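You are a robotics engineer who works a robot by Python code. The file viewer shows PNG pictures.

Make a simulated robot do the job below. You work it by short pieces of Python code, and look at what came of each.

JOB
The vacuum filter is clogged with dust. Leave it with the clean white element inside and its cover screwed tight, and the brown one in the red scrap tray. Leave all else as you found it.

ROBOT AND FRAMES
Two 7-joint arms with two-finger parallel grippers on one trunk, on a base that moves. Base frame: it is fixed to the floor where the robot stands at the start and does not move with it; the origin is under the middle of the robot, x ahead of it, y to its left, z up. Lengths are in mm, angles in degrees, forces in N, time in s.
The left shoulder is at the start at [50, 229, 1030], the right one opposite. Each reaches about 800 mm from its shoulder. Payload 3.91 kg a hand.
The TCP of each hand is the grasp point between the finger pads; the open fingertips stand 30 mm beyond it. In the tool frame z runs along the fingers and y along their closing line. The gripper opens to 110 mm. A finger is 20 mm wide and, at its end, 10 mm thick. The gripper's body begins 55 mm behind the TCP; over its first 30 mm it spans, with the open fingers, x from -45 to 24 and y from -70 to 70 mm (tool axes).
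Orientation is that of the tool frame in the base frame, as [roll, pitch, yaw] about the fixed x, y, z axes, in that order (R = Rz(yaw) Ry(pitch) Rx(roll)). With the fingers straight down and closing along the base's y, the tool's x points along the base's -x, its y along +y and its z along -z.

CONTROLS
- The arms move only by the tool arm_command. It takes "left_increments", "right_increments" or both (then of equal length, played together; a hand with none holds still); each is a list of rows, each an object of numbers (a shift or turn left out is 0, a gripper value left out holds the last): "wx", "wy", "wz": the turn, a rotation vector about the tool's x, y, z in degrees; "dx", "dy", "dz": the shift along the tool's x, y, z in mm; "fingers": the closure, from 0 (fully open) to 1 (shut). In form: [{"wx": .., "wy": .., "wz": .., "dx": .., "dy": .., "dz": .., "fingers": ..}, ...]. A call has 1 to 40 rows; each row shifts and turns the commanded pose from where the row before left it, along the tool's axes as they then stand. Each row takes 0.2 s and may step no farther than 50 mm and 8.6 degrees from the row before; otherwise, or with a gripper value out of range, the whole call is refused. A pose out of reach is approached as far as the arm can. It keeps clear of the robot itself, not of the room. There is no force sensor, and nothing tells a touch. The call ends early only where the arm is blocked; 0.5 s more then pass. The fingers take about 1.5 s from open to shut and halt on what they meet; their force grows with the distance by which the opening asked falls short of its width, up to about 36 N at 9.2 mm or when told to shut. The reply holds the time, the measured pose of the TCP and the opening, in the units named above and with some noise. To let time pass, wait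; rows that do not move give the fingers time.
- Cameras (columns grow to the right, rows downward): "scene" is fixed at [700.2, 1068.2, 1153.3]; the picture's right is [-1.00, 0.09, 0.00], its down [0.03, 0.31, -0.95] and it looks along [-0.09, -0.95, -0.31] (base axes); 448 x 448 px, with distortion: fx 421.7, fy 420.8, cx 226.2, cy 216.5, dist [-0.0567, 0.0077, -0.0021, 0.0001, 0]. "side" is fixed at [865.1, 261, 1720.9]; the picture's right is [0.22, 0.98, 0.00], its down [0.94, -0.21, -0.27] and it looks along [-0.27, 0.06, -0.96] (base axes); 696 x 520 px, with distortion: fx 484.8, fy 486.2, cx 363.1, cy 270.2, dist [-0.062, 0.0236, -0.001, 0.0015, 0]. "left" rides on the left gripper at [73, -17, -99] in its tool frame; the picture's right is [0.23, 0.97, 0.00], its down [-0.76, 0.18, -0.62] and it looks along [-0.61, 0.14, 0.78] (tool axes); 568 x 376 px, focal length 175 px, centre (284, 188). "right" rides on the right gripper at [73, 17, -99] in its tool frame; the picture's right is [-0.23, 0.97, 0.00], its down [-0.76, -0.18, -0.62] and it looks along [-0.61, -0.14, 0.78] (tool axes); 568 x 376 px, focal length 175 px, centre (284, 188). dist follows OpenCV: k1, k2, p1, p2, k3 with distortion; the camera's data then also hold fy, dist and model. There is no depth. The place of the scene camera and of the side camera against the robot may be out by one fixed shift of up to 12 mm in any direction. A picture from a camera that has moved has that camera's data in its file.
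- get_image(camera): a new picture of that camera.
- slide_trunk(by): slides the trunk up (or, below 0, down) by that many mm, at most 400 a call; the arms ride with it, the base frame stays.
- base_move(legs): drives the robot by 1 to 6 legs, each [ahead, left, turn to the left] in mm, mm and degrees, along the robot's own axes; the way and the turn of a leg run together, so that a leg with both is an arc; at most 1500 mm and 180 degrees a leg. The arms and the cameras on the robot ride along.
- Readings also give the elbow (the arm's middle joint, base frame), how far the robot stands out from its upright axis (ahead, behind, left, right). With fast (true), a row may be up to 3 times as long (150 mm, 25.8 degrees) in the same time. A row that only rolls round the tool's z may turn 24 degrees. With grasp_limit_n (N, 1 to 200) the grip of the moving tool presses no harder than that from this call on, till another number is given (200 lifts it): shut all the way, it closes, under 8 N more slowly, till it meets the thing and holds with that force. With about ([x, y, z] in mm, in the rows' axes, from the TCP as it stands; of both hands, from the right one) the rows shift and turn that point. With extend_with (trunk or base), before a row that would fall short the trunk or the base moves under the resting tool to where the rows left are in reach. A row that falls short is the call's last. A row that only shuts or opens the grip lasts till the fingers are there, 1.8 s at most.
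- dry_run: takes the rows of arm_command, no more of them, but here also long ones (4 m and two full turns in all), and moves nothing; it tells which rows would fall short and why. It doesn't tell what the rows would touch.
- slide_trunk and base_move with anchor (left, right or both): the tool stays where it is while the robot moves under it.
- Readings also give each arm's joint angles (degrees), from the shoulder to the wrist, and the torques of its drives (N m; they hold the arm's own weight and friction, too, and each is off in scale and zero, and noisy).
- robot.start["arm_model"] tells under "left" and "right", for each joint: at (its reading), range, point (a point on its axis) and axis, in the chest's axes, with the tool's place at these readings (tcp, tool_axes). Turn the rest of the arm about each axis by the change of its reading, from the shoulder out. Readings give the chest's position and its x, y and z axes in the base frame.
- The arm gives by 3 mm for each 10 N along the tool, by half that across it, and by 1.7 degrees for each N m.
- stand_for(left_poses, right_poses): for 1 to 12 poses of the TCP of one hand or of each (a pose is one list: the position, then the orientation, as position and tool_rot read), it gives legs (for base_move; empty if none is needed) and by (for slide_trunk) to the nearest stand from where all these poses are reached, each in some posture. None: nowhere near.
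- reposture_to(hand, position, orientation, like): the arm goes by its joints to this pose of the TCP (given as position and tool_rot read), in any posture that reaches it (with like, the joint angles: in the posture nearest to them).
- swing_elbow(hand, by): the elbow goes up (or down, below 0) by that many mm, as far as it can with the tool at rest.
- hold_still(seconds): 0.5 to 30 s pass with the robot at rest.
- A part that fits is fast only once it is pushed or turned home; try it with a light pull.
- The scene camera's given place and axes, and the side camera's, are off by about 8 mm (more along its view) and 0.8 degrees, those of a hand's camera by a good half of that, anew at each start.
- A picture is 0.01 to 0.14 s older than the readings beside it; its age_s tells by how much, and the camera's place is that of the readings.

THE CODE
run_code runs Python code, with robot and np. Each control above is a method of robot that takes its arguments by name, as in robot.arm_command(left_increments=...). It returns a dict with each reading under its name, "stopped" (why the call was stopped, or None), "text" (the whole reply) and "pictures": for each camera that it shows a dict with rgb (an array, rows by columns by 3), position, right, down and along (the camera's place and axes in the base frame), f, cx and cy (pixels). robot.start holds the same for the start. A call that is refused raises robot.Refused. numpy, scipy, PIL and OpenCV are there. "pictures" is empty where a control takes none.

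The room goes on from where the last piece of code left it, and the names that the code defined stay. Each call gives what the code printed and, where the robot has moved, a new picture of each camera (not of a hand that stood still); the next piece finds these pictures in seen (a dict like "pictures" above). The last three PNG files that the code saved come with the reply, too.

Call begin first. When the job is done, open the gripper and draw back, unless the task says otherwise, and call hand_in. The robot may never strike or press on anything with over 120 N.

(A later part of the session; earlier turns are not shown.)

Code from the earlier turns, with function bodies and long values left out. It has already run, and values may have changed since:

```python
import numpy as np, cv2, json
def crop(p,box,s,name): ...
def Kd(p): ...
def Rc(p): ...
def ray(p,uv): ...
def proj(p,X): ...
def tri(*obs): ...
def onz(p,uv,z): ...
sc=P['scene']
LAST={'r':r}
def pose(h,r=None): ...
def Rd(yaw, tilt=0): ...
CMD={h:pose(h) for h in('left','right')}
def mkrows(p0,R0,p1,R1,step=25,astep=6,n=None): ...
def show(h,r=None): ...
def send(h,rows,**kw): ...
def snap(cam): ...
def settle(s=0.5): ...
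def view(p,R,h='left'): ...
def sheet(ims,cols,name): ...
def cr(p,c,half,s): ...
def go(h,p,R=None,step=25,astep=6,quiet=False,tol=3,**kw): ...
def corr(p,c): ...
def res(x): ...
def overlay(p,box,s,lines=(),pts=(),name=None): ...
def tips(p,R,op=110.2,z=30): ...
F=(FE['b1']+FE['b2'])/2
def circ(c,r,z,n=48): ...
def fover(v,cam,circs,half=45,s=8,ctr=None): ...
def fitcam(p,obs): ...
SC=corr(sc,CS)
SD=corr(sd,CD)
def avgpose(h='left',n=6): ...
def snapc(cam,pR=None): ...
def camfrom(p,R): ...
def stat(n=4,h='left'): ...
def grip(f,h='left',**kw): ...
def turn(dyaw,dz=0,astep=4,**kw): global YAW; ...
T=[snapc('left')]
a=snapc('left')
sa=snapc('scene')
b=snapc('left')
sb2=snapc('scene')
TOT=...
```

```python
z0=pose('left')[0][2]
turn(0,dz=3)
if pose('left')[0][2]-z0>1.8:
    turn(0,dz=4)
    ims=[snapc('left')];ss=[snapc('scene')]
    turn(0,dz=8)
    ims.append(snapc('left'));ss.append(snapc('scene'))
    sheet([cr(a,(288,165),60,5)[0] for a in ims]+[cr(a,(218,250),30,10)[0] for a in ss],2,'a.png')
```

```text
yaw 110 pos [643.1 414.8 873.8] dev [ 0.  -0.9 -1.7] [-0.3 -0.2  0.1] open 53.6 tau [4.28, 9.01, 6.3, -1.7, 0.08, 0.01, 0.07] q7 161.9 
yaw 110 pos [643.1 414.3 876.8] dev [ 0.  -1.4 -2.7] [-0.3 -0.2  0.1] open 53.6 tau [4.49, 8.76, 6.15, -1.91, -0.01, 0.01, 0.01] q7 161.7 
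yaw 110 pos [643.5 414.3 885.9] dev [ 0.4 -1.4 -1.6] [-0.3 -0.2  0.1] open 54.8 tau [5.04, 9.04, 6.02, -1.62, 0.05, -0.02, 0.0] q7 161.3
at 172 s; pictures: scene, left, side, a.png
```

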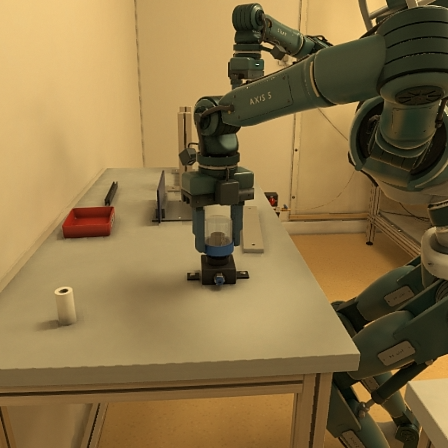

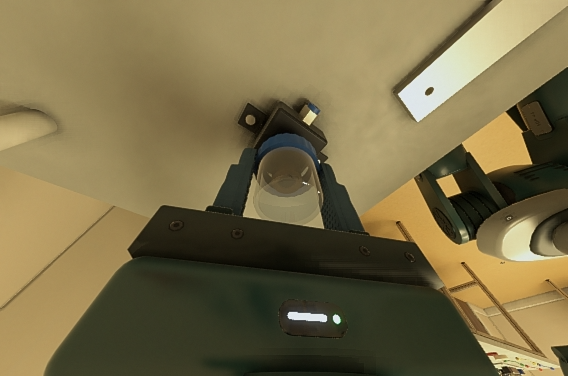

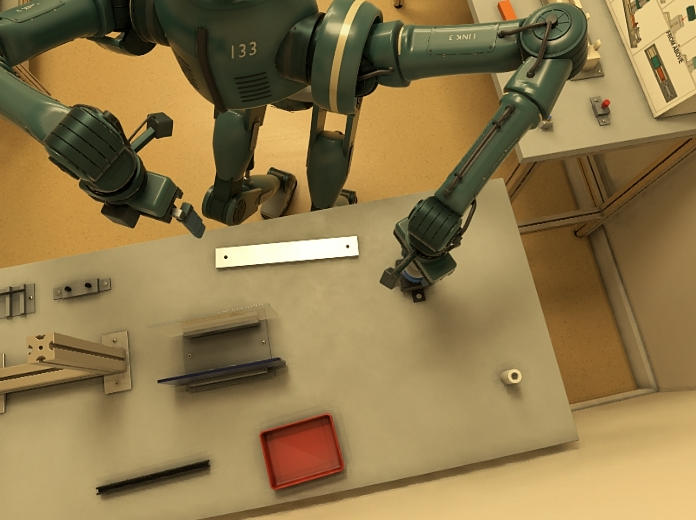

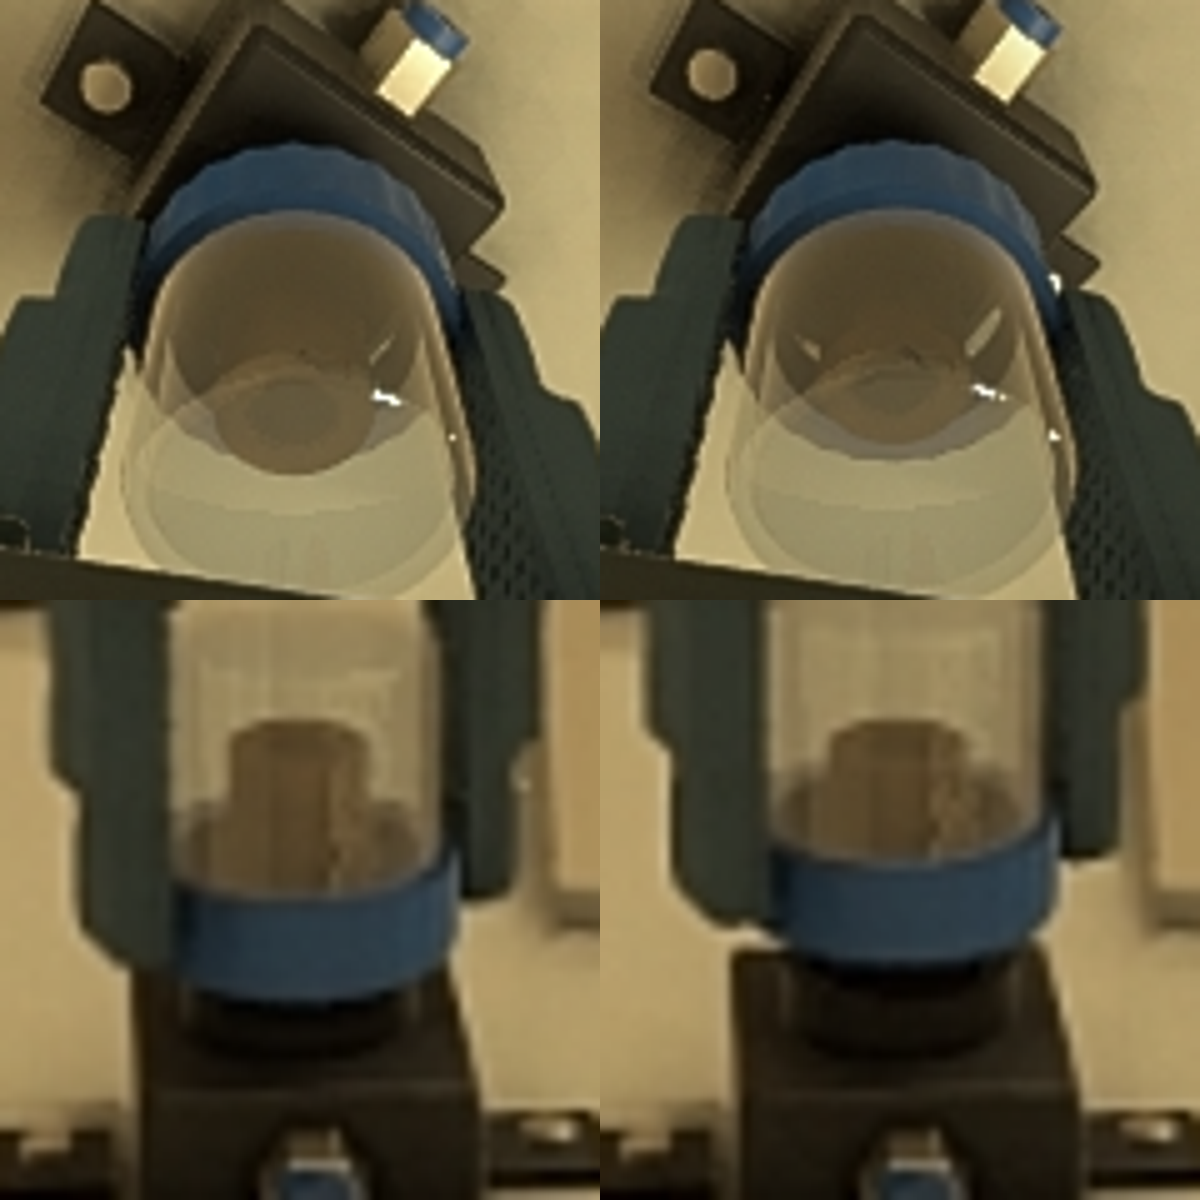

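```python
CMD['left']=(np.array([643.2,414.6,885.7]),CMD['left'][1])
go('left',[F[0],F[1],950],step=8)
CV=np.array([760,320.])
go('left',[CV[0],CV[1],950],Rd(30),step=15)
go('left',[CV[0],CV[1],842],step=12)
def probe(dz,n,h='left',lim=1.6):
    z0=pose(h)[0][2];c0=CMD[h][0][2]
    for i in range(n):
        p0,R0=CMD[h];p1=p0+[0,0,dz]
        r=send(h,mkrows(p0,R0,p1,R0));CMD[h]=(p1,R0);p,R=pose(h)
        lag=(p[2]-z0)-(p1[2]-c0)
        print('cmd',p1[2].round(1),'pos',p,'lag',round(lag,1),'tau',r[h+'_joint torques'],r[h+'_opening'])
        if abs(lag)>lim or r['stopped']:return True
    return False
probe(-1.5,10)
```

```text
t 173.7 left [642.4, 415.5, 948.5] [-179.9, -0.4, -69.9] open 53.5 q [18.8, 119.2, -15.8, 119.2, 116.8, -81.0, 158.3] tau [3.83, 8.68, 6.07, -2.66, 0.03, 0.02, 0.03] 
   err [-0.7 -0.2 -1.5] [-0.34 -0.23  0.1 ]
t 177.0 left [760.3, 319.4, 950.3] [-179.8, 0.1, -149.9] open 53.5 q [-32.9, 127.0, 27.4, 90.6, 120.7, -79.5, 76.9] tau [10.21, 6.88, 6.44, -2.94, 0.1, -0.05, 0.0] 
   err [ 0.3 -0.6  0.3] [-0.12 -0.19  0.1 ]
t 179.1 left [759.5, 320.7, 843.4] [-179.8, 0.1, -149.8] open 53.5 q [-44.4, 125.6, 24.7, 94.2, 115.1, -64.8, 79.6] tau [10.47, 5.3, 5.84, -1.94, -0.08, 0.12, 0.06] 
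   err [-0.5  0.7  1.4] [-0.12 -0.19  0.2 ]
cmd 840.5 pos [760.6 320.9 840.1] lag -1.8 tau [10.71, 5.63, 5.95, -2.19, -0.03, 0.1, 0.04] 53.5
at 180 s; pictures: scene, left, side
```

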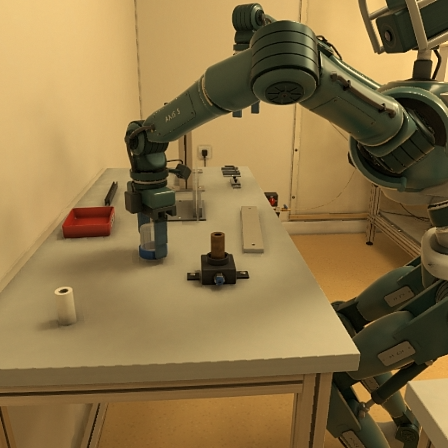

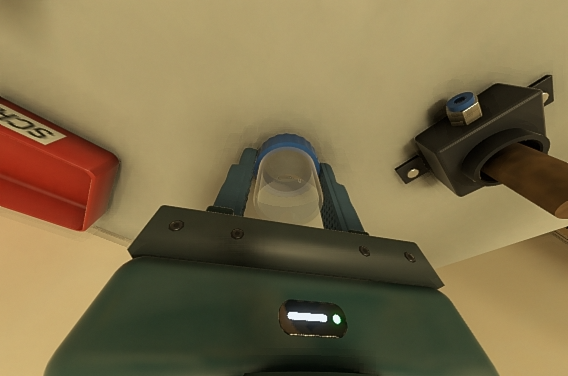

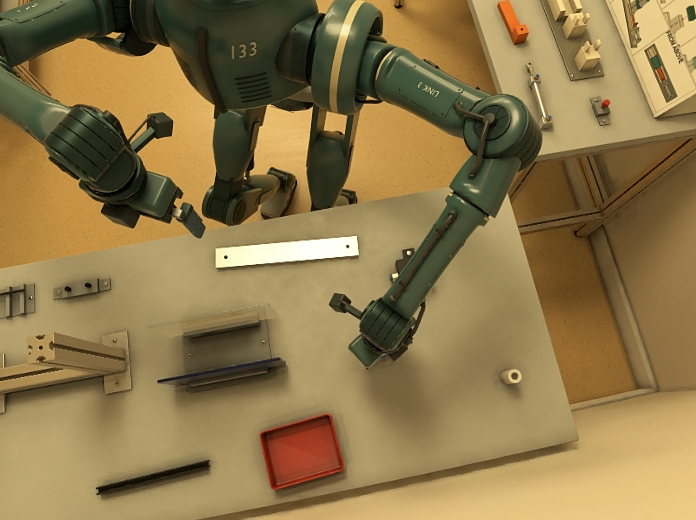

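```python
def probe(dz,n,h='left',lim=2.0,tlim=1.3):
    t0=np.array(LAST['r'][h+'_joint torques'])
    for i in range(n):
        p0,R0=CMD[h];p1=p0+[0,0,dz]
        r=send(h,mkrows(p0,R0,p1,R0));CMD[h]=(p1,R0);p,R=pose(h)
        lag=p[2]-p1[2];t=np.array(r[h+'_joint torques'])
        dt=(t-t0)[:3].sum()
        print('cmd',p1[2].round(1),'pos',p,'lag',round(lag,1),'tau',t,'dt',round(dt,1),r[h+'_opening'])
        if (-np.sign(dz)*lag>lim and abs(dt)>tlim) or abs(dt)>3*tlim or r['stopped']:return True
    return False
probe(-1.5,9)
```

```text
cmd 839.0 pos [760.3 320.1 839.4] lag 0.4 tau [10.55  6.07  5.89 -2.14 -0.05  0.11  0.08] dt 0.2 53.5
cmd 837.5 pos [759.6 320.4 837.8] lag 0.3 tau [10.76  6.08  5.94 -2.42 -0.05  0.12  0.04] dt 0.5 53.5
cmd 836.0 pos [761.1 320.7 836. ] lag 0.0 tau [10.6   5.84  5.87 -2.19 -0.04  0.13  0.03] dt 0.0 53.5
cmd 834.5 pos [759.8 319.8 835.2] lag 0.7 tau [ 1.058e+01  5.980e+00  5.830e+00 -2.160e+00 -1.000e-02  2.000e-02
  7.000e-02] dt 0.1 53.5
cmd 833.0 pos [759.7 319.8 835.2] lag 2.2 tau [ 9.53  5.72  5.58 -2.21  0.07  0.17  0.  ] dt -1.5 53.5
at 182 s; pictures: scene, left, side
```

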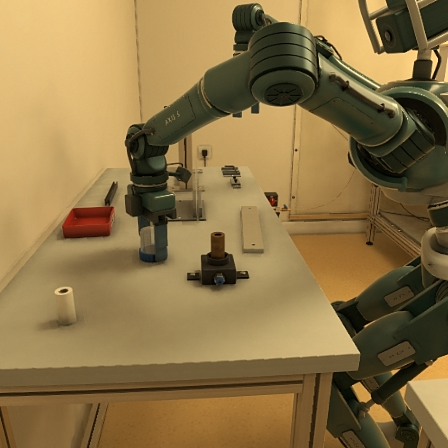

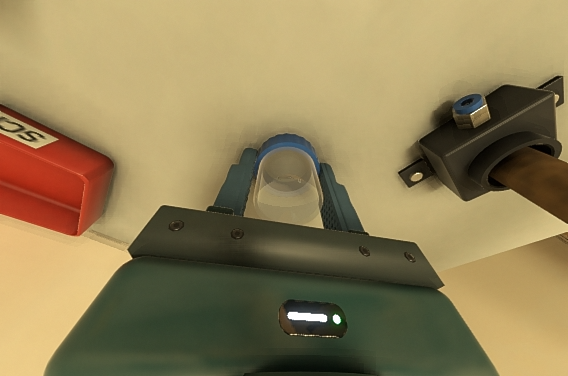

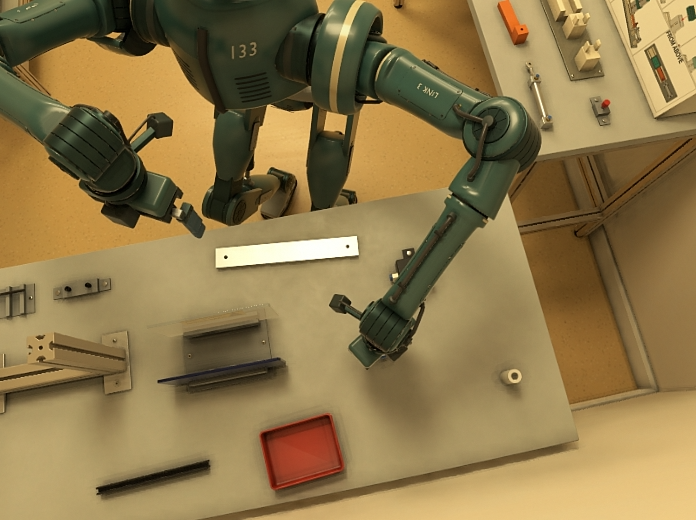

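```python
np.set_printoptions(suppress=True)
go('left',[CV[0],CV[1],834.5],quiet=True)
grip(0.3)
go('left',[CV[0],CV[1],950],step=15)
go('left',[F[0],F[1],950],Rd(0))
go('left',[F[0],F[1],915],Rd(0))
settle()
v1=snapc('left',CMD['left']);s1=snapc('scene')
C=[(circ(F,11.5,879),'yellow'),(circ(F,21,842),'red')]
sheet([fover(v1,v1,C,half=50,s=7),fover(s1,s1,C,half=35,s=10)],2,'a.png')
```

```text
t 185.5 left [760.2, 322.0, 950.1] [-179.8, 0.1, -149.8] open 76.7 q [-32.7, 127.1, 27.1, 90.6, 120.8, -79.4, 76.9] tau [9.84, 7.0, 6.28, -2.95, 0.11, -0.02, -0.03] 
   err [0.2 2.  0.1] [-0.12 -0.19  0.2 ]
t 187.5 left [642.0, 415.0, 947.9] [-180.0, 0.2, -179.8] open 76.7 q [-7.7, 84.3, 33.3, 119.2, 97.6, -114.9, 58.9] tau [5.69, 9.89, 5.75, -0.71, 0.11, 0.12, 0.07] 
   err [-1.1 -0.7 -2.1] [ 0.  -0.2  0.2]
t 188.2 left [641.7, 415.5, 913.4] [-180.0, 0.2, -179.7] open 76.7 q [-12.8, 80.0, 33.7, 121.4, 92.1, -112.6, 57.9] tau [5.13, 9.21, 6.2, 0.25, 0.02, -0.06, 0.01] 
   err [-1.4 -0.2 -1.6] [ 0.  -0.2  0.3]
at 189 s; pictures: scene, left, side, a.png
```

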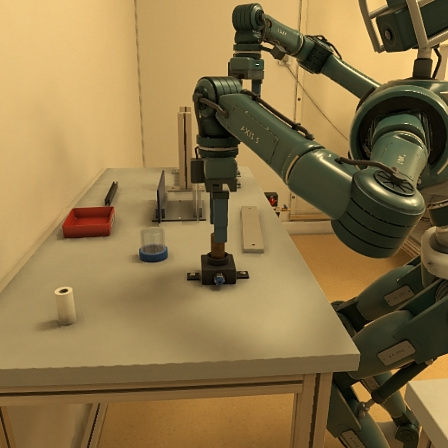

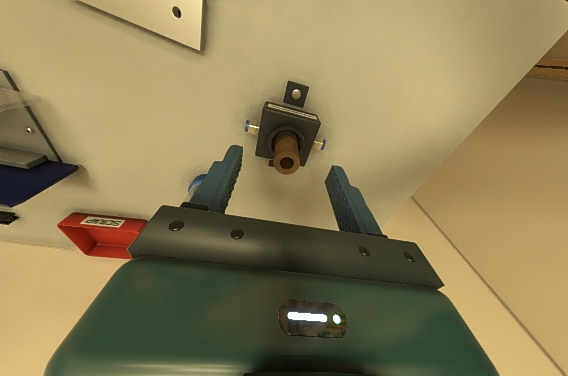

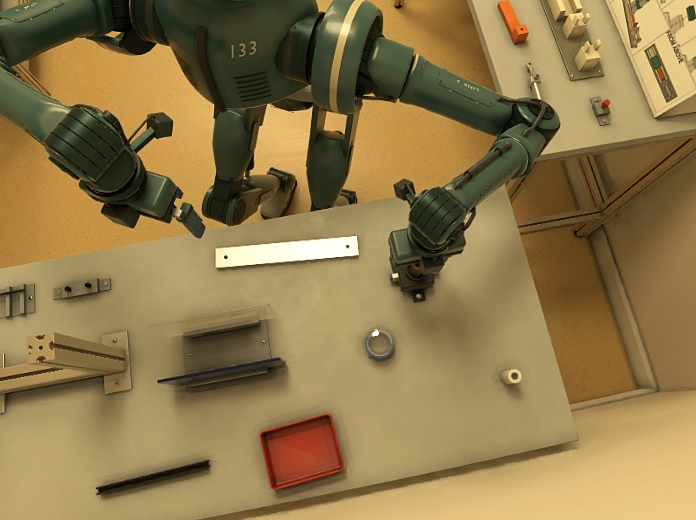

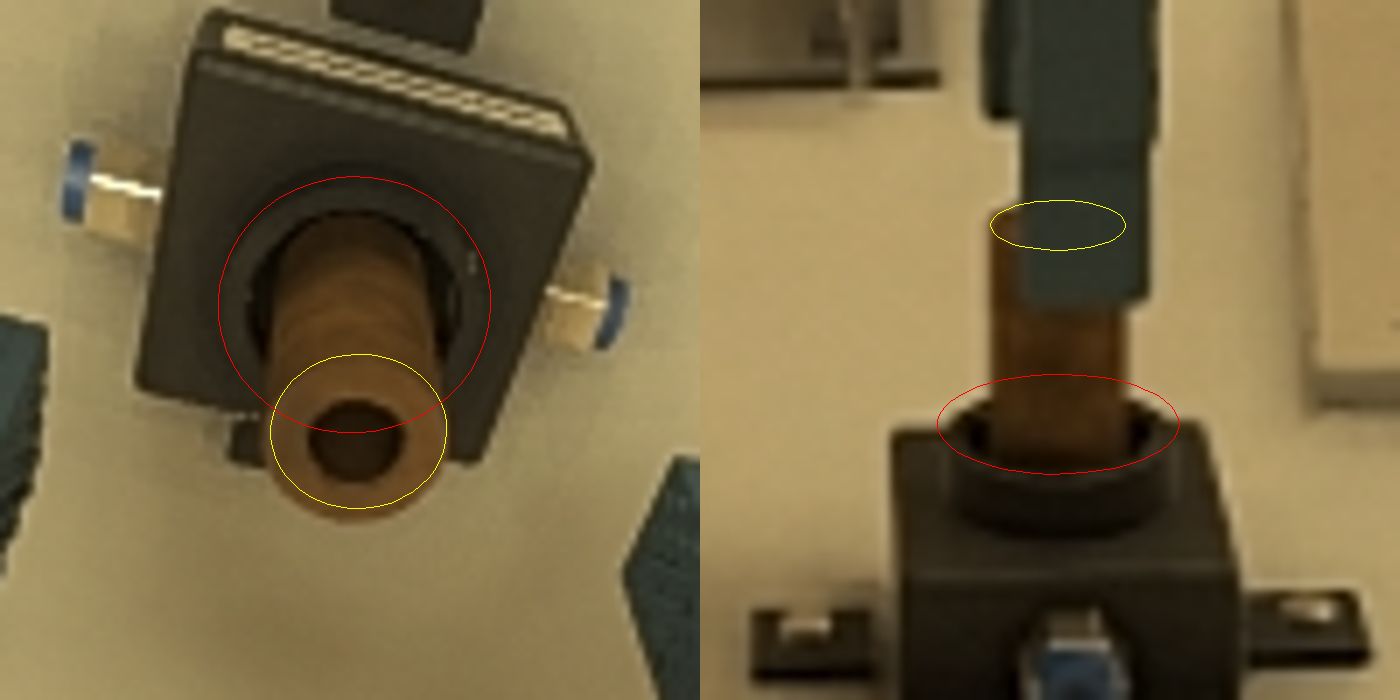

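```python
print(LAST['r']['left_elbow'])
CMD['left']=pose('left')
go('left',[F[0],F[1],935])
LAST['r']=robot.swing_elbow(hand='left',by=150);show('left');print(LAST['r']['left_elbow'])
RB=Rd(-20,18)
GP=np.array([F[0],F[1],866.])-RB.apply([0,0,15])
TP=np.array([905,160,866-28.])-RB.apply([0,0,15])
p0,R0=CMD['left']
rows=mkrows(p0,R0,GP,RB,n=2)+mkrows(GP,RB,GP+[0,0,90],RB,n=2)+mkrows(GP+[0,0,90],RB,TP+[0,0,100],RB,n=4)+mkrows(TP+[0,0,100],RB,TP,RB,n=3)
print(robot.dry_run(left_increments=rows)['text'])
for uv in [(260,433),(331,414),(344,470),(273,489)]:print(onz(SD,uv,832))
print(tri((SC,(161.5,170)),(SD,(160,381))),tri((SC,(158,190)),(SD,(279,358.5))))
```

```text
[474.9, 639.2, 986.4]
t 189.3 left [643.9, 414.9, 935.5] [179.9, 0.2, -179.7] open 76.7 q [-10.9, 83.0, 34.3, 119.9, 95.5, -113.6, 58.4] tau [5.14, 9.24, 5.71, -0.51, 0.02, 0.12, 0.02] 
   err [ 0.8 -0.8  0.5] [0.1 0.  0. ]
t 191.6 left [644.7, 416.0, 936.1] [179.9, 0.1, -179.7] open 76.7 q [-46.1, 85.6, 65.8, 120.1, 97.2, -108.5, 57.7] tau [5.27, 5.6, 5.57, -0.12, 0.05, -0.02, -0.02] 
[476.0, 643.2, 1028.5]
left hand would fall short: row 8, 9, 10, 11 (row 8: joint 1, 2 at its end (1 is at the shoulder); short by 8.0 mm and 0.0 degrees; another posture of the arm reaches the last pose; with extend_with the robot looks for a place from which the rows are in reach)
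[872.4  80.1 832. ]
[866.4 208.  832. ]
[962.4 211.5 832. ]
[967.5  86.7 832. ]
(array([757.5, -61.9, 885.3]), [2.9, 2.9]) (array([758.6, 142.2, 884.4]), [0.2, 0.2])
at 192 s; pictures: scene, left, side
```

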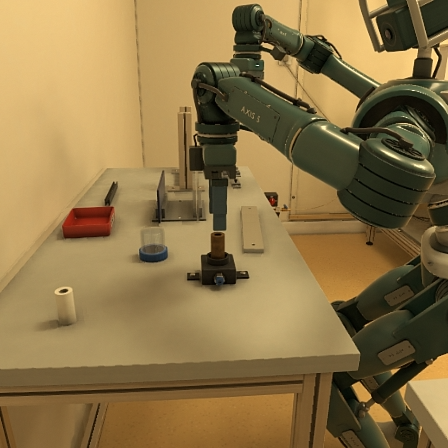

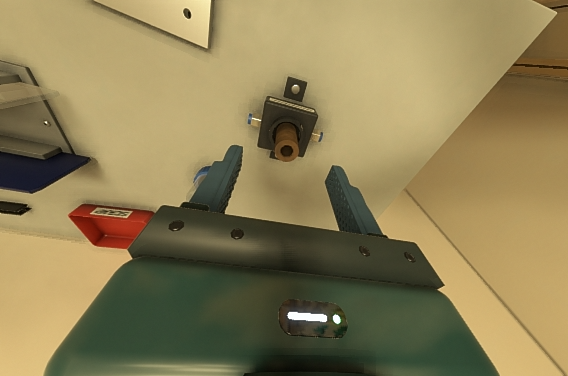

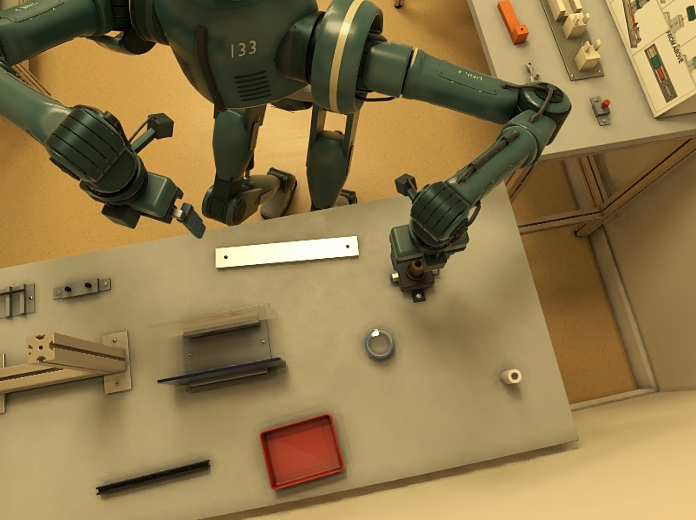

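```python
go('left',[F[0]+20,F[1],990])
RB=Rd(-25,18)
r=robot.reposture_to(hand='left',position=[670,410,990],orientation=[float(a) for a in RB.as_euler('xyz',degrees=True)],like=[40,120,-35,125,115,-75,20]);LAST['r']=r;show('left');print(r['left_elbow'])
CMD['left']=(np.array([670,410,990.]),RB)
GP=np.array([F[0],F[1],866.])-RB.apply([0,0,15])
TP=np.array([910,158,866-28.])-RB.apply([0,0,15])
p0,R0=CMD['left']
rows=mkrows(p0,R0,GP,RB,n=3)+mkrows(GP,RB,GP+[0,0,90],RB,n=2)+mkrows(GP+[0,0,90],RB,TP+[0,0,100],RB,n=8)+mkrows(TP+[0,0,100],RB,TP,RB,n=3)
print(robot.dry_run(left_increments=rows)['text'])
```

```text
t 192.6 left [664.4, 415.8, 989.8] [-180.0, 0.2, -179.7] open 76.7 q [-40.4, 92.7, 67.8, 111.1, 102.5, -114.5, 56.2] tau [5.52, 7.54, 5.9, -0.51, -0.06, 0.13, 0.07] 
   err [ 1.3  0.1 -0.2] [0. 0. 0.]
t 195.8 left [669.1, 410.2, 989.6] [180.0, 18.0, 154.9] open 76.7 q [39.0, 111.9, -22.3, 121.2, 106.4, -80.5, 26.3] tau [2.95, 6.82, 6.52, -1.95, -0.24, 0.28, 0.08] 
[415.6, 652.9, 1129.1]
every row is in reach
at 196 s; pictures: scene, left, side
```

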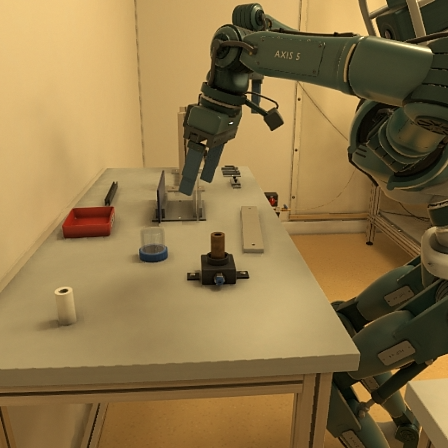

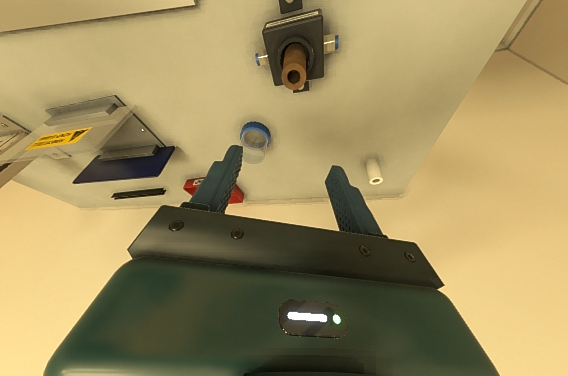

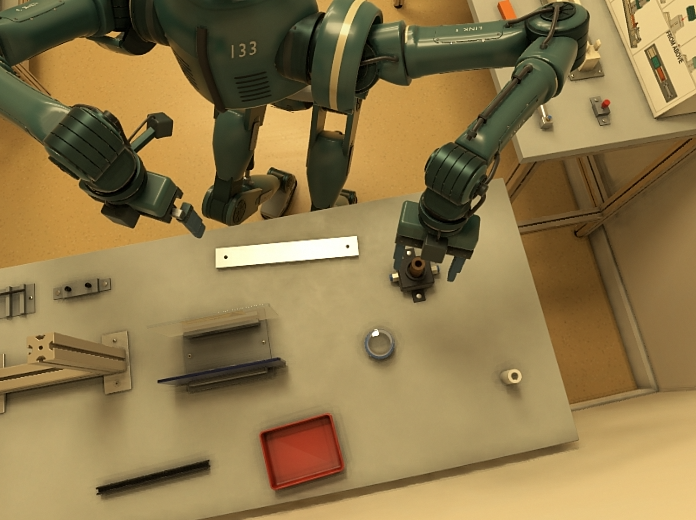

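```python
go('left',GP+[0,0,50],RB)
grip(0.55)
go('left',GP,RB,step=10)
v1=snapc('left');s1=snapc('scene')
C=[(circ(F,11.7,879),'yellow'),(circ(F,19.5,839),'red')]
sheet([fover(v1,v1,C,half=70,s=5),fover(s1,s1,C,half=35,s=10)],2,'a.png')
BROWN=(v1,s1)
```

```text
t 196.9 left [637.7, 418.5, 930.2] [179.9, 18.0, 155.0] open 76.7 q [45.5, 119.0, -40.7, 131.7, 102.2, -67.0, 27.6] tau [1.75, 5.83, 6.05, -2.28, -0.03, 0.19, -0.01] 
   err [-1.2  0.9 -0.1] [ 0.09 -0.04  0.03]
t 199.0 left [638.3, 417.5, 879.6] [179.8, 18.0, 155.2] open 49.7 q [42.5, 117.4, -48.6, 133.6, 93.4, -58.8, 30.9] tau [2.11, 6.41, 5.67, -1.04, -0.14, 0.27, 0.04] 
   err [-0.6 -0.1 -0.7] [ 0.17 -0.08  0.26]
at 199 s; pictures: scene, left, side, a.png
```

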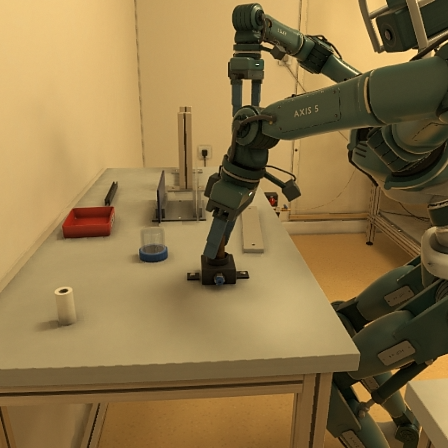

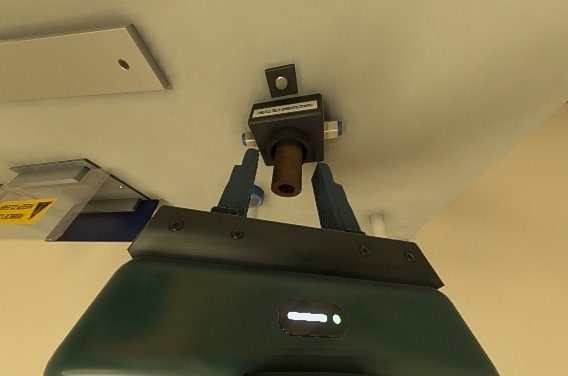

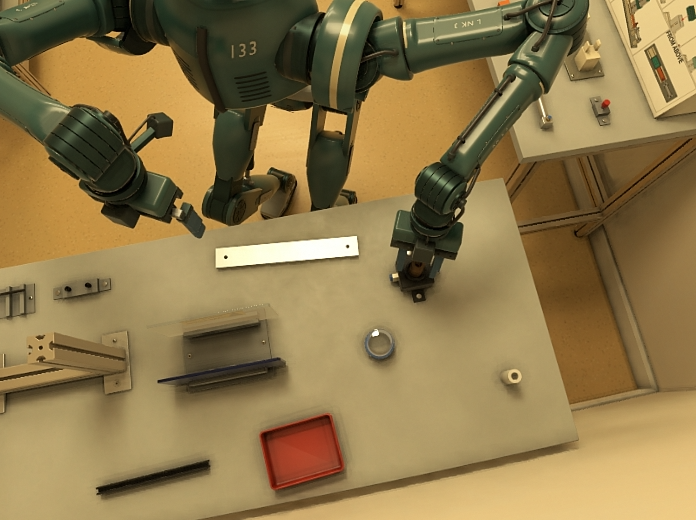

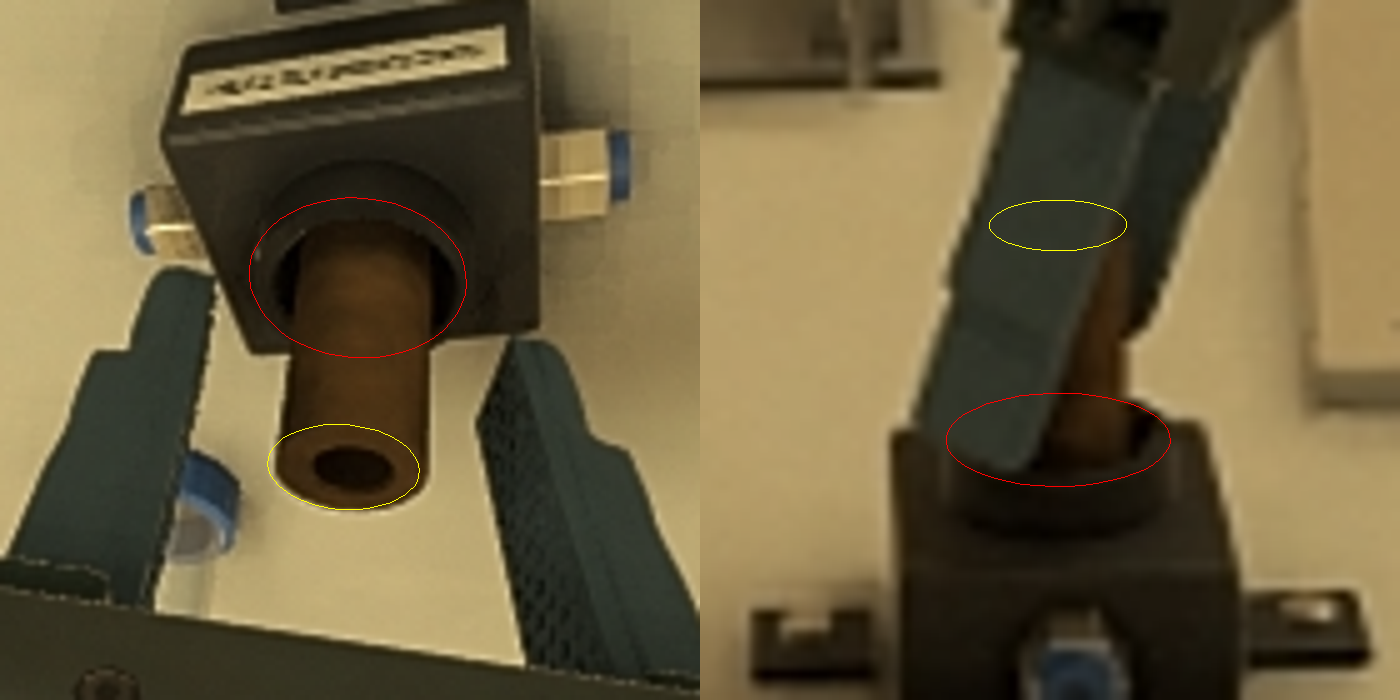

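```python
grip(1.0,grasp_limit_n=18);show('left')
ims=[snapc('left')];ss=[snapc('scene')]
probe(2,5)
ims.append(snapc('left'));ss.append(snapc('scene'))
sheet([cr(a,(288,165),60,5)[0] for a in ims]+[cr(a,(218,250),30,10)[0] for a in ss],2,'a.png')
```

```text
t 200.8 left [638.2, 417.4, 879.5] [179.9, 17.9, 155.2] open 23.2 q [42.5, 117.4, -48.6, 133.7, 93.4, -58.8, 30.9] tau [2.27, 6.53, 5.75, -1.34, -0.13, 0.28, 0.03] 
cmd 882.3 pos [638.4 416.9 883.4] lag 1.1 tau [ 2.65  6.86  5.96 -1.57 -0.06  0.2  -0.01] dt 0.9 23.2
cmd 884.3 pos [639.  416.1 883.8] lag -0.5 tau [ 2.63  6.87  5.95 -1.64 -0.06  0.21 -0.01] dt 0.9 23.2
cmd 886.3 pos [639.1 417.2 885.8] lag -0.5 tau [ 2.58  6.84  5.96 -1.72 -0.06  0.21 -0.02] dt 0.8 23.2
cmd 888.3 pos [639.5 416.8 888.3] lag 0.0 tau [ 2.54  6.74  5.91 -1.71 -0.06  0.21 -0.01] dt 0.6 23.2
cmd 890.3 pos [639.3 417.1 889.2] lag -1.1 tau [ 2.62  6.83  5.86 -1.71 -0.08  0.21 -0.01] dt 0.8 23.2
at 203 s; pictures: scene, left, side, a.png
```

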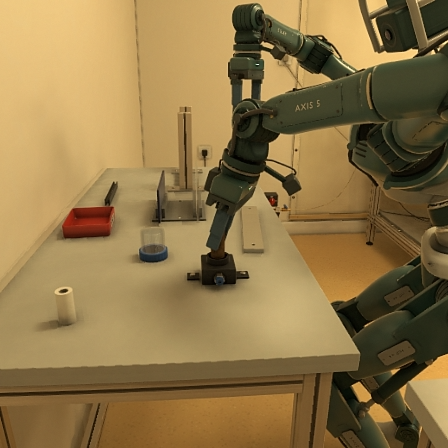

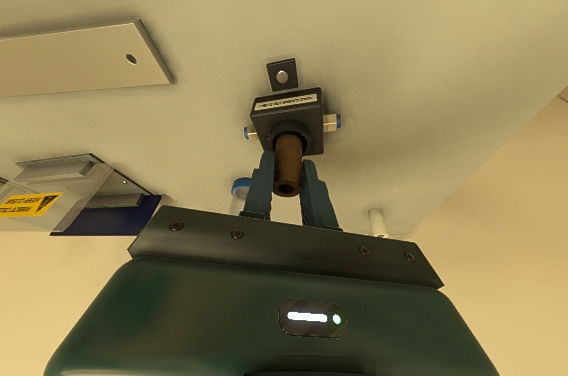

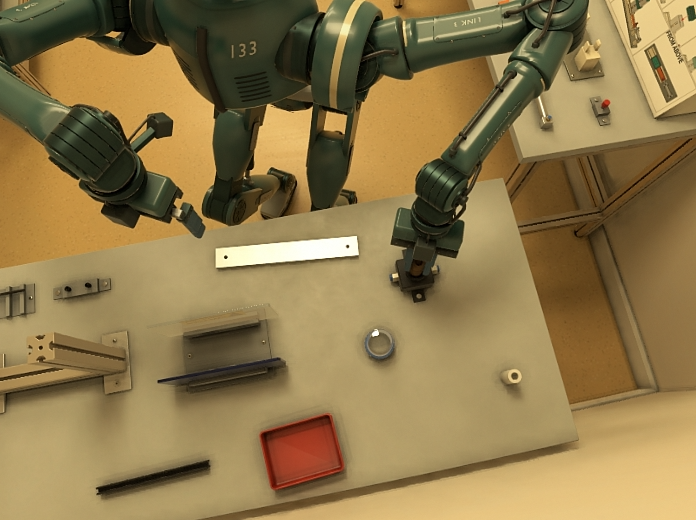

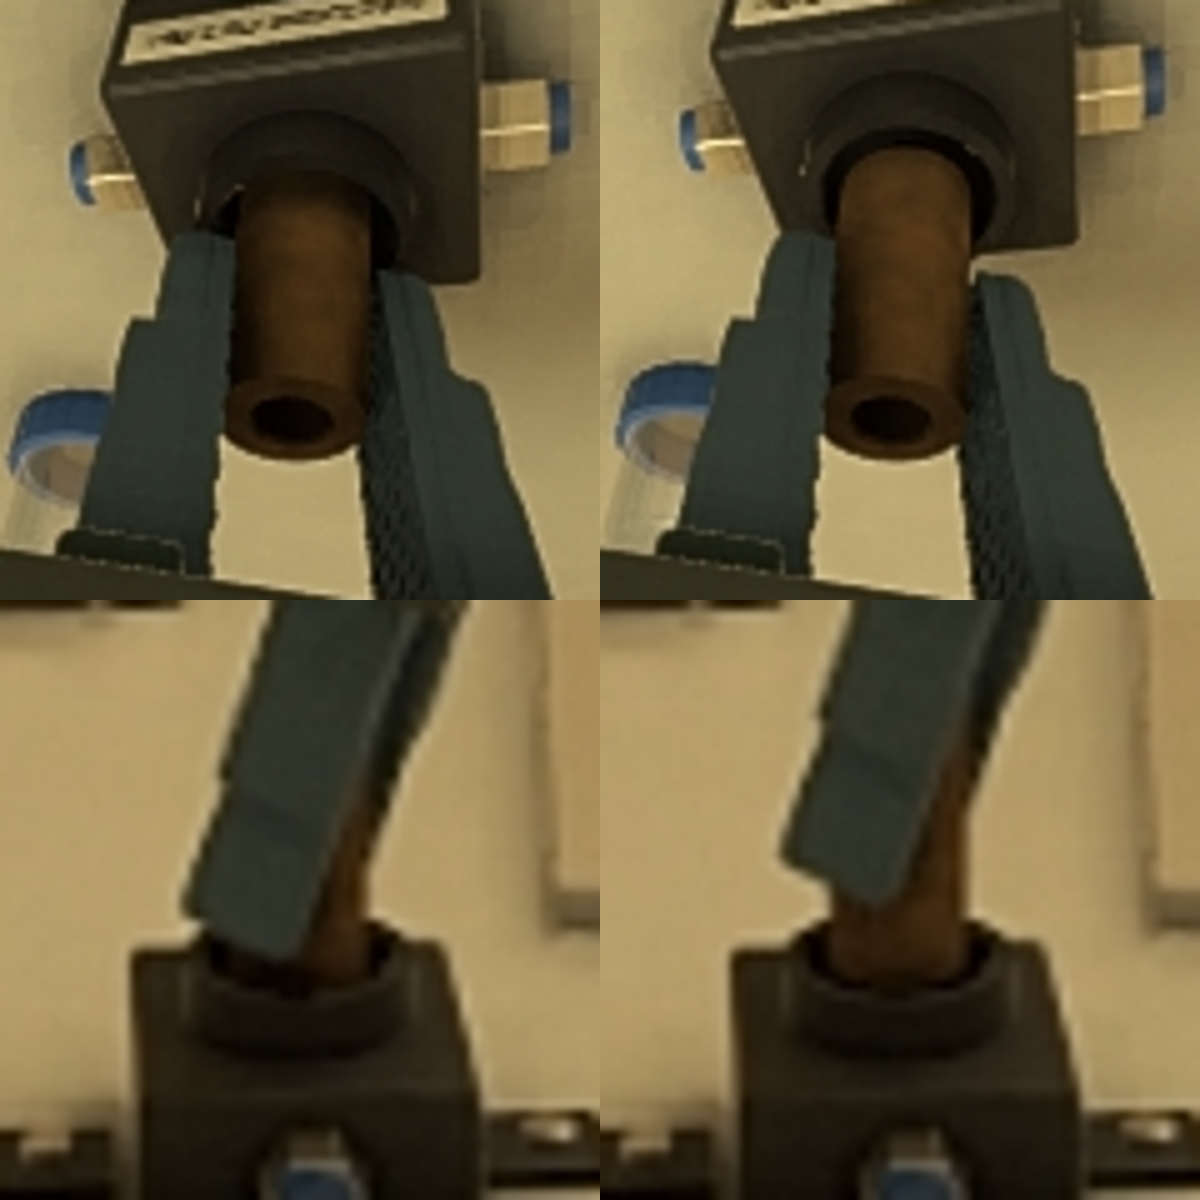

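```python
go('left',GP+[0,0,35],RB,step=5)
ims=[snapc('left')];ss=[snapc('scene')]
go('left',GP+[0,0,90],RB,step=10)
ims.append(snapc('left'));ss.append(snapc('scene'))
sheet([cr(a,(288,135),60,5)[0] for a in ims]+[cr(a,(218,245),30,10)[0] for a in ss],2,'a.png')
```

```text
t 204.6 left [637.7, 417.8, 916.2] [179.9, 18.1, 155.2] open 23.2 q [44.6, 118.8, -43.0, 132.5, 99.8, -64.3, 28.4] tau [2.34, 6.35, 5.81, -2.09, -0.08, 0.22, -0.01] 
   err [-1.2  0.2  0.9] [ 0.04 -0.13  0.23]
t 206.2 left [638.1, 418.5, 969.6] [179.8, 17.9, 155.0] open 23.2 q [46.0, 119.3, -33.2, 128.9, 108.0, -73.7, 25.9] tau [1.91, 5.65, 5.89, -2.37, -0.14, 0.3, 0.06] 
   err [-0.8  0.9 -0.7] [0.21 0.01 0.06]
at 206 s; pictures: scene, left, side, a.png
```

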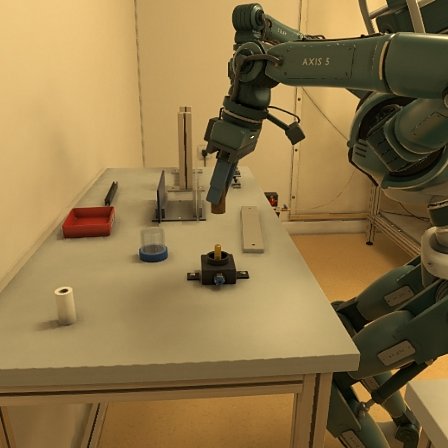

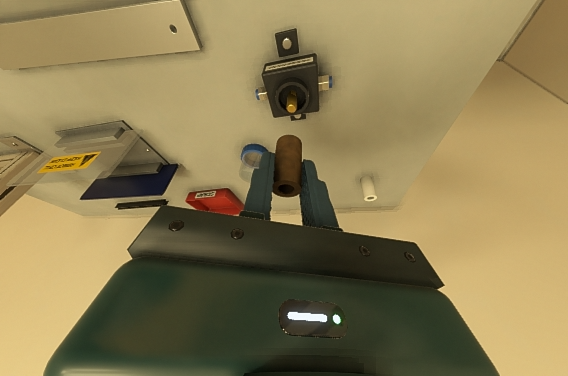

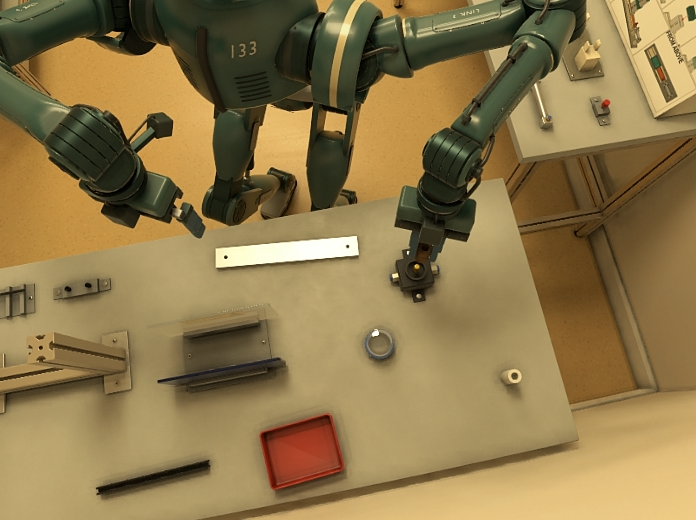

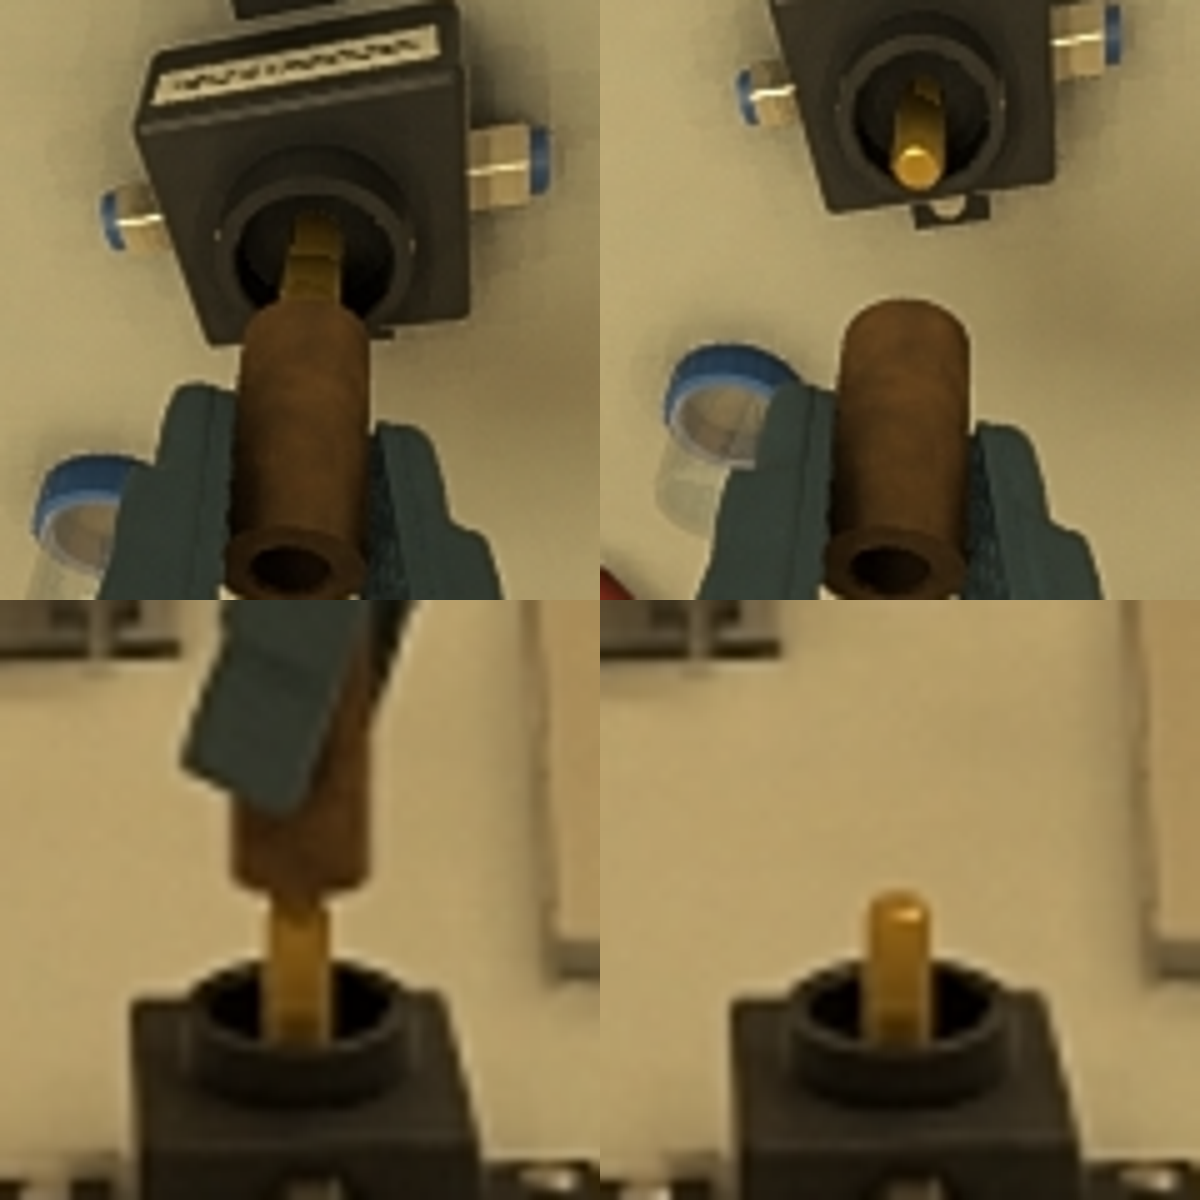

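```python
BR2=(ims,ss)
TP=np.array([912,152,866-28.])-RB.apply([0,0,15])
go('left',[TP[0],TP[1],975],RB,step=20)
v=snapc('left')
print([onz(v,uv,832) for uv in [(284,100)]])
go('left',[TP[0],TP[1],915],RB,step=12)
v=snapc('left');s1=snapc('scene');s2=snapc('side')
X=np.array([[872.4,80.1,832],[866.4,208,832],[962.4,211.5,832],[967.5,86.7,832],[872.4,80.1,832]])
overlay(v,(134,0,434,260),4,[(v,X,'lime'),(v,circ((912,152),12,803),'yellow')],name='a.png')
```

```text
t 211.6 left [907.8, 154.5, 977.1] [179.9, 18.0, 155.1] open 23.2 q [93.6, 28.6, -65.6, 42.1, 67.1, -92.3, 15.2] tau [16.55, -0.03, 4.44, 2.03, -0.13, 0.39, 0.06] 
   err [0.  0.5 2.1] [ 0.09 -0.04  0.13]
[array([918.4, 139.6, 832. ])]
t 212.9 left [908.3, 154.7, 916.3] [180.0, 18.0, 155.1] open 23.2 q [87.1, 30.9, -65.0, 46.9, 66.1, -88.1, 17.4] tau [16.98, -0.19, 4.99, 1.71, -0.07, 0.33, -0.01] 
   err [0.5 0.7 1.3] [-0.   0.   0.1]
at 213 s; pictures: scene, left, side, a.png
```

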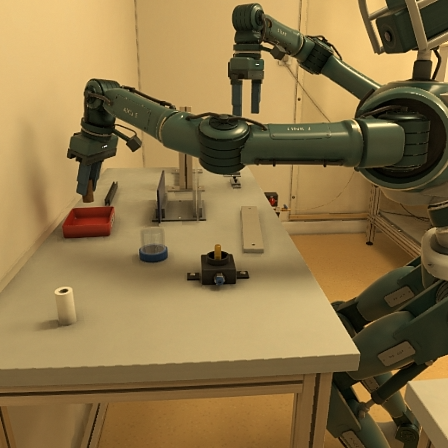

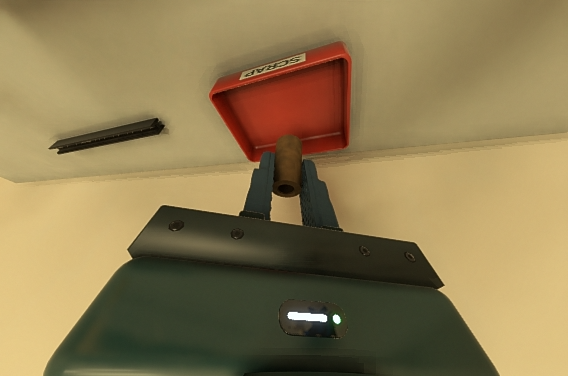

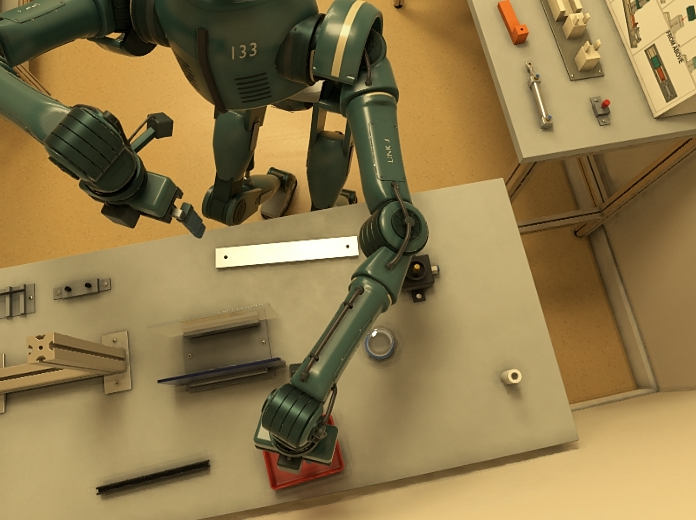

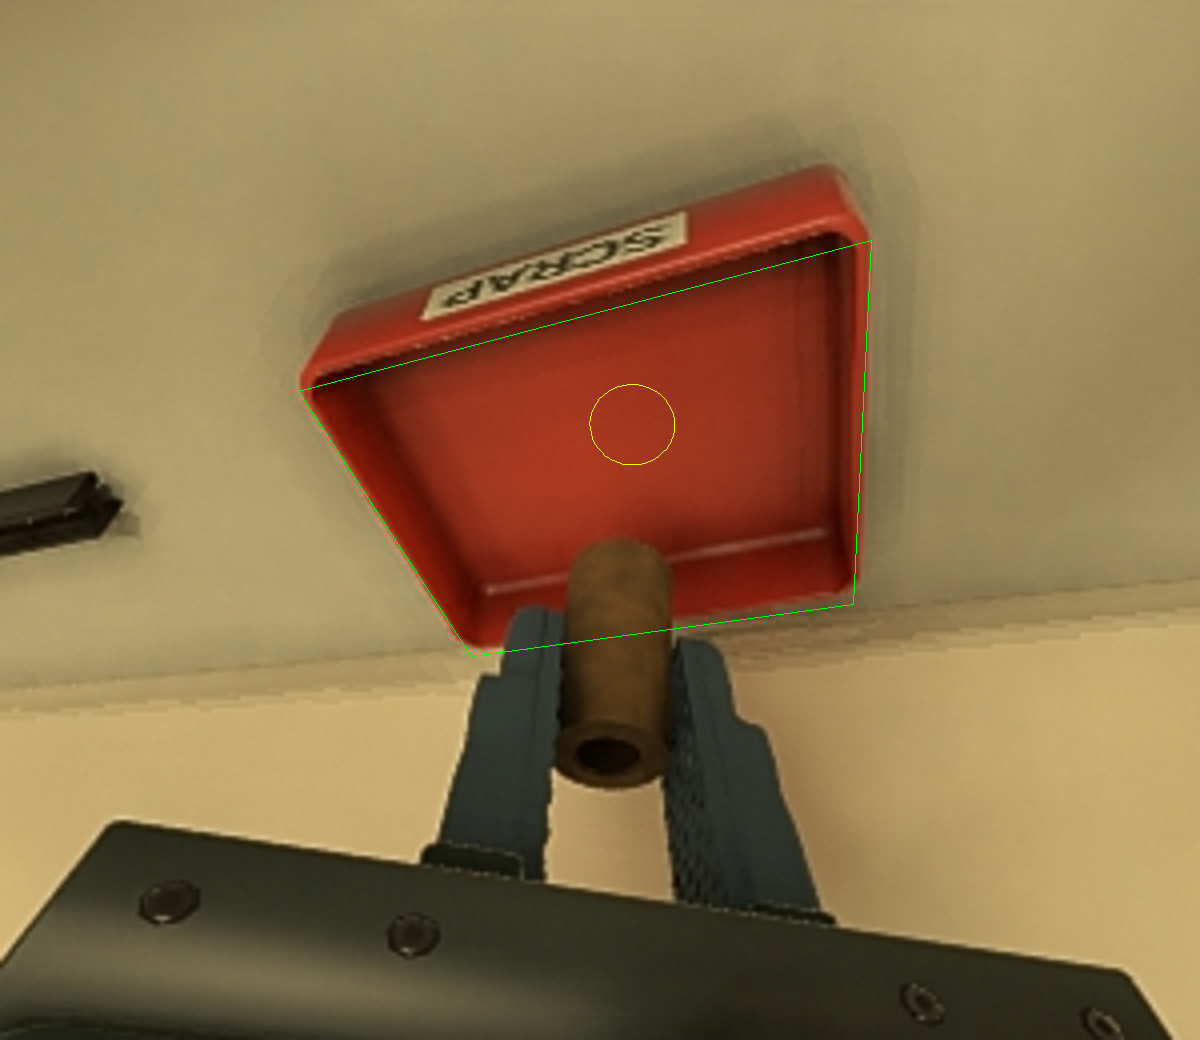

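```python
print(LAST['r']['left_elbow'])
go('left',[TP[0],TP[1],860],RB,step=10);print(LAST['r']['left_elbow'])
probe(-1.5,9,lim=2.0,tlim=1.0)
```

```text
[629.6, 363.5, 1023.8]
t 214.5 left [908.4, 154.0, 860.7] [179.9, 18.0, 155.1] open 23.2 q [81.1, 31.9, -64.7, 49.0, 64.8, -83.2, 18.6] tau [16.35, 0.85, 5.17, 2.01, -0.11, 0.38, 0.0] 
   err [0.6 0.  0.7] [ 0.09 -0.04  0.13]
[624.8, 369.3, 998.3]
cmd 858.5 pos [908.4 152.9 859.2] lag 0.7 tau [16.54  0.78  5.13  2.11 -0.12  0.35  0.02] dt 0.1 23.2
cmd 857.0 pos [908.1 154.6 858.7] lag 1.7 tau [16.38  0.97  5.13  2.18 -0.14  0.39  0.05] dt 0.1 23.2
cmd 855.5 pos [908.  153.5 857.5] lag 2.0 tau [16.38  1.01  5.11  2.12 -0.14  0.39  0.05] dt 0.1 23.2
cmd 854.0 pos [906.3 153.1 855.1] lag 1.1 tau [16.55  1.25  5.24  2.23 -0.14  0.26  0.05] dt 0.7 23.2
cmd 852.5 pos [907.2 153.7 854.5] lag 2.0 tau [16.34  0.8   5.2   1.99 -0.11  0.38  0.01] dt -0.0 23.2
cmd 851.0 pos [907.2 153.6 854.3] lag 3.3 tau [15.34  0.72  5.    1.87 -0.1   0.36  0.02] dt -1.3 23.2
at 218 s; pictures: scene, left, side
```

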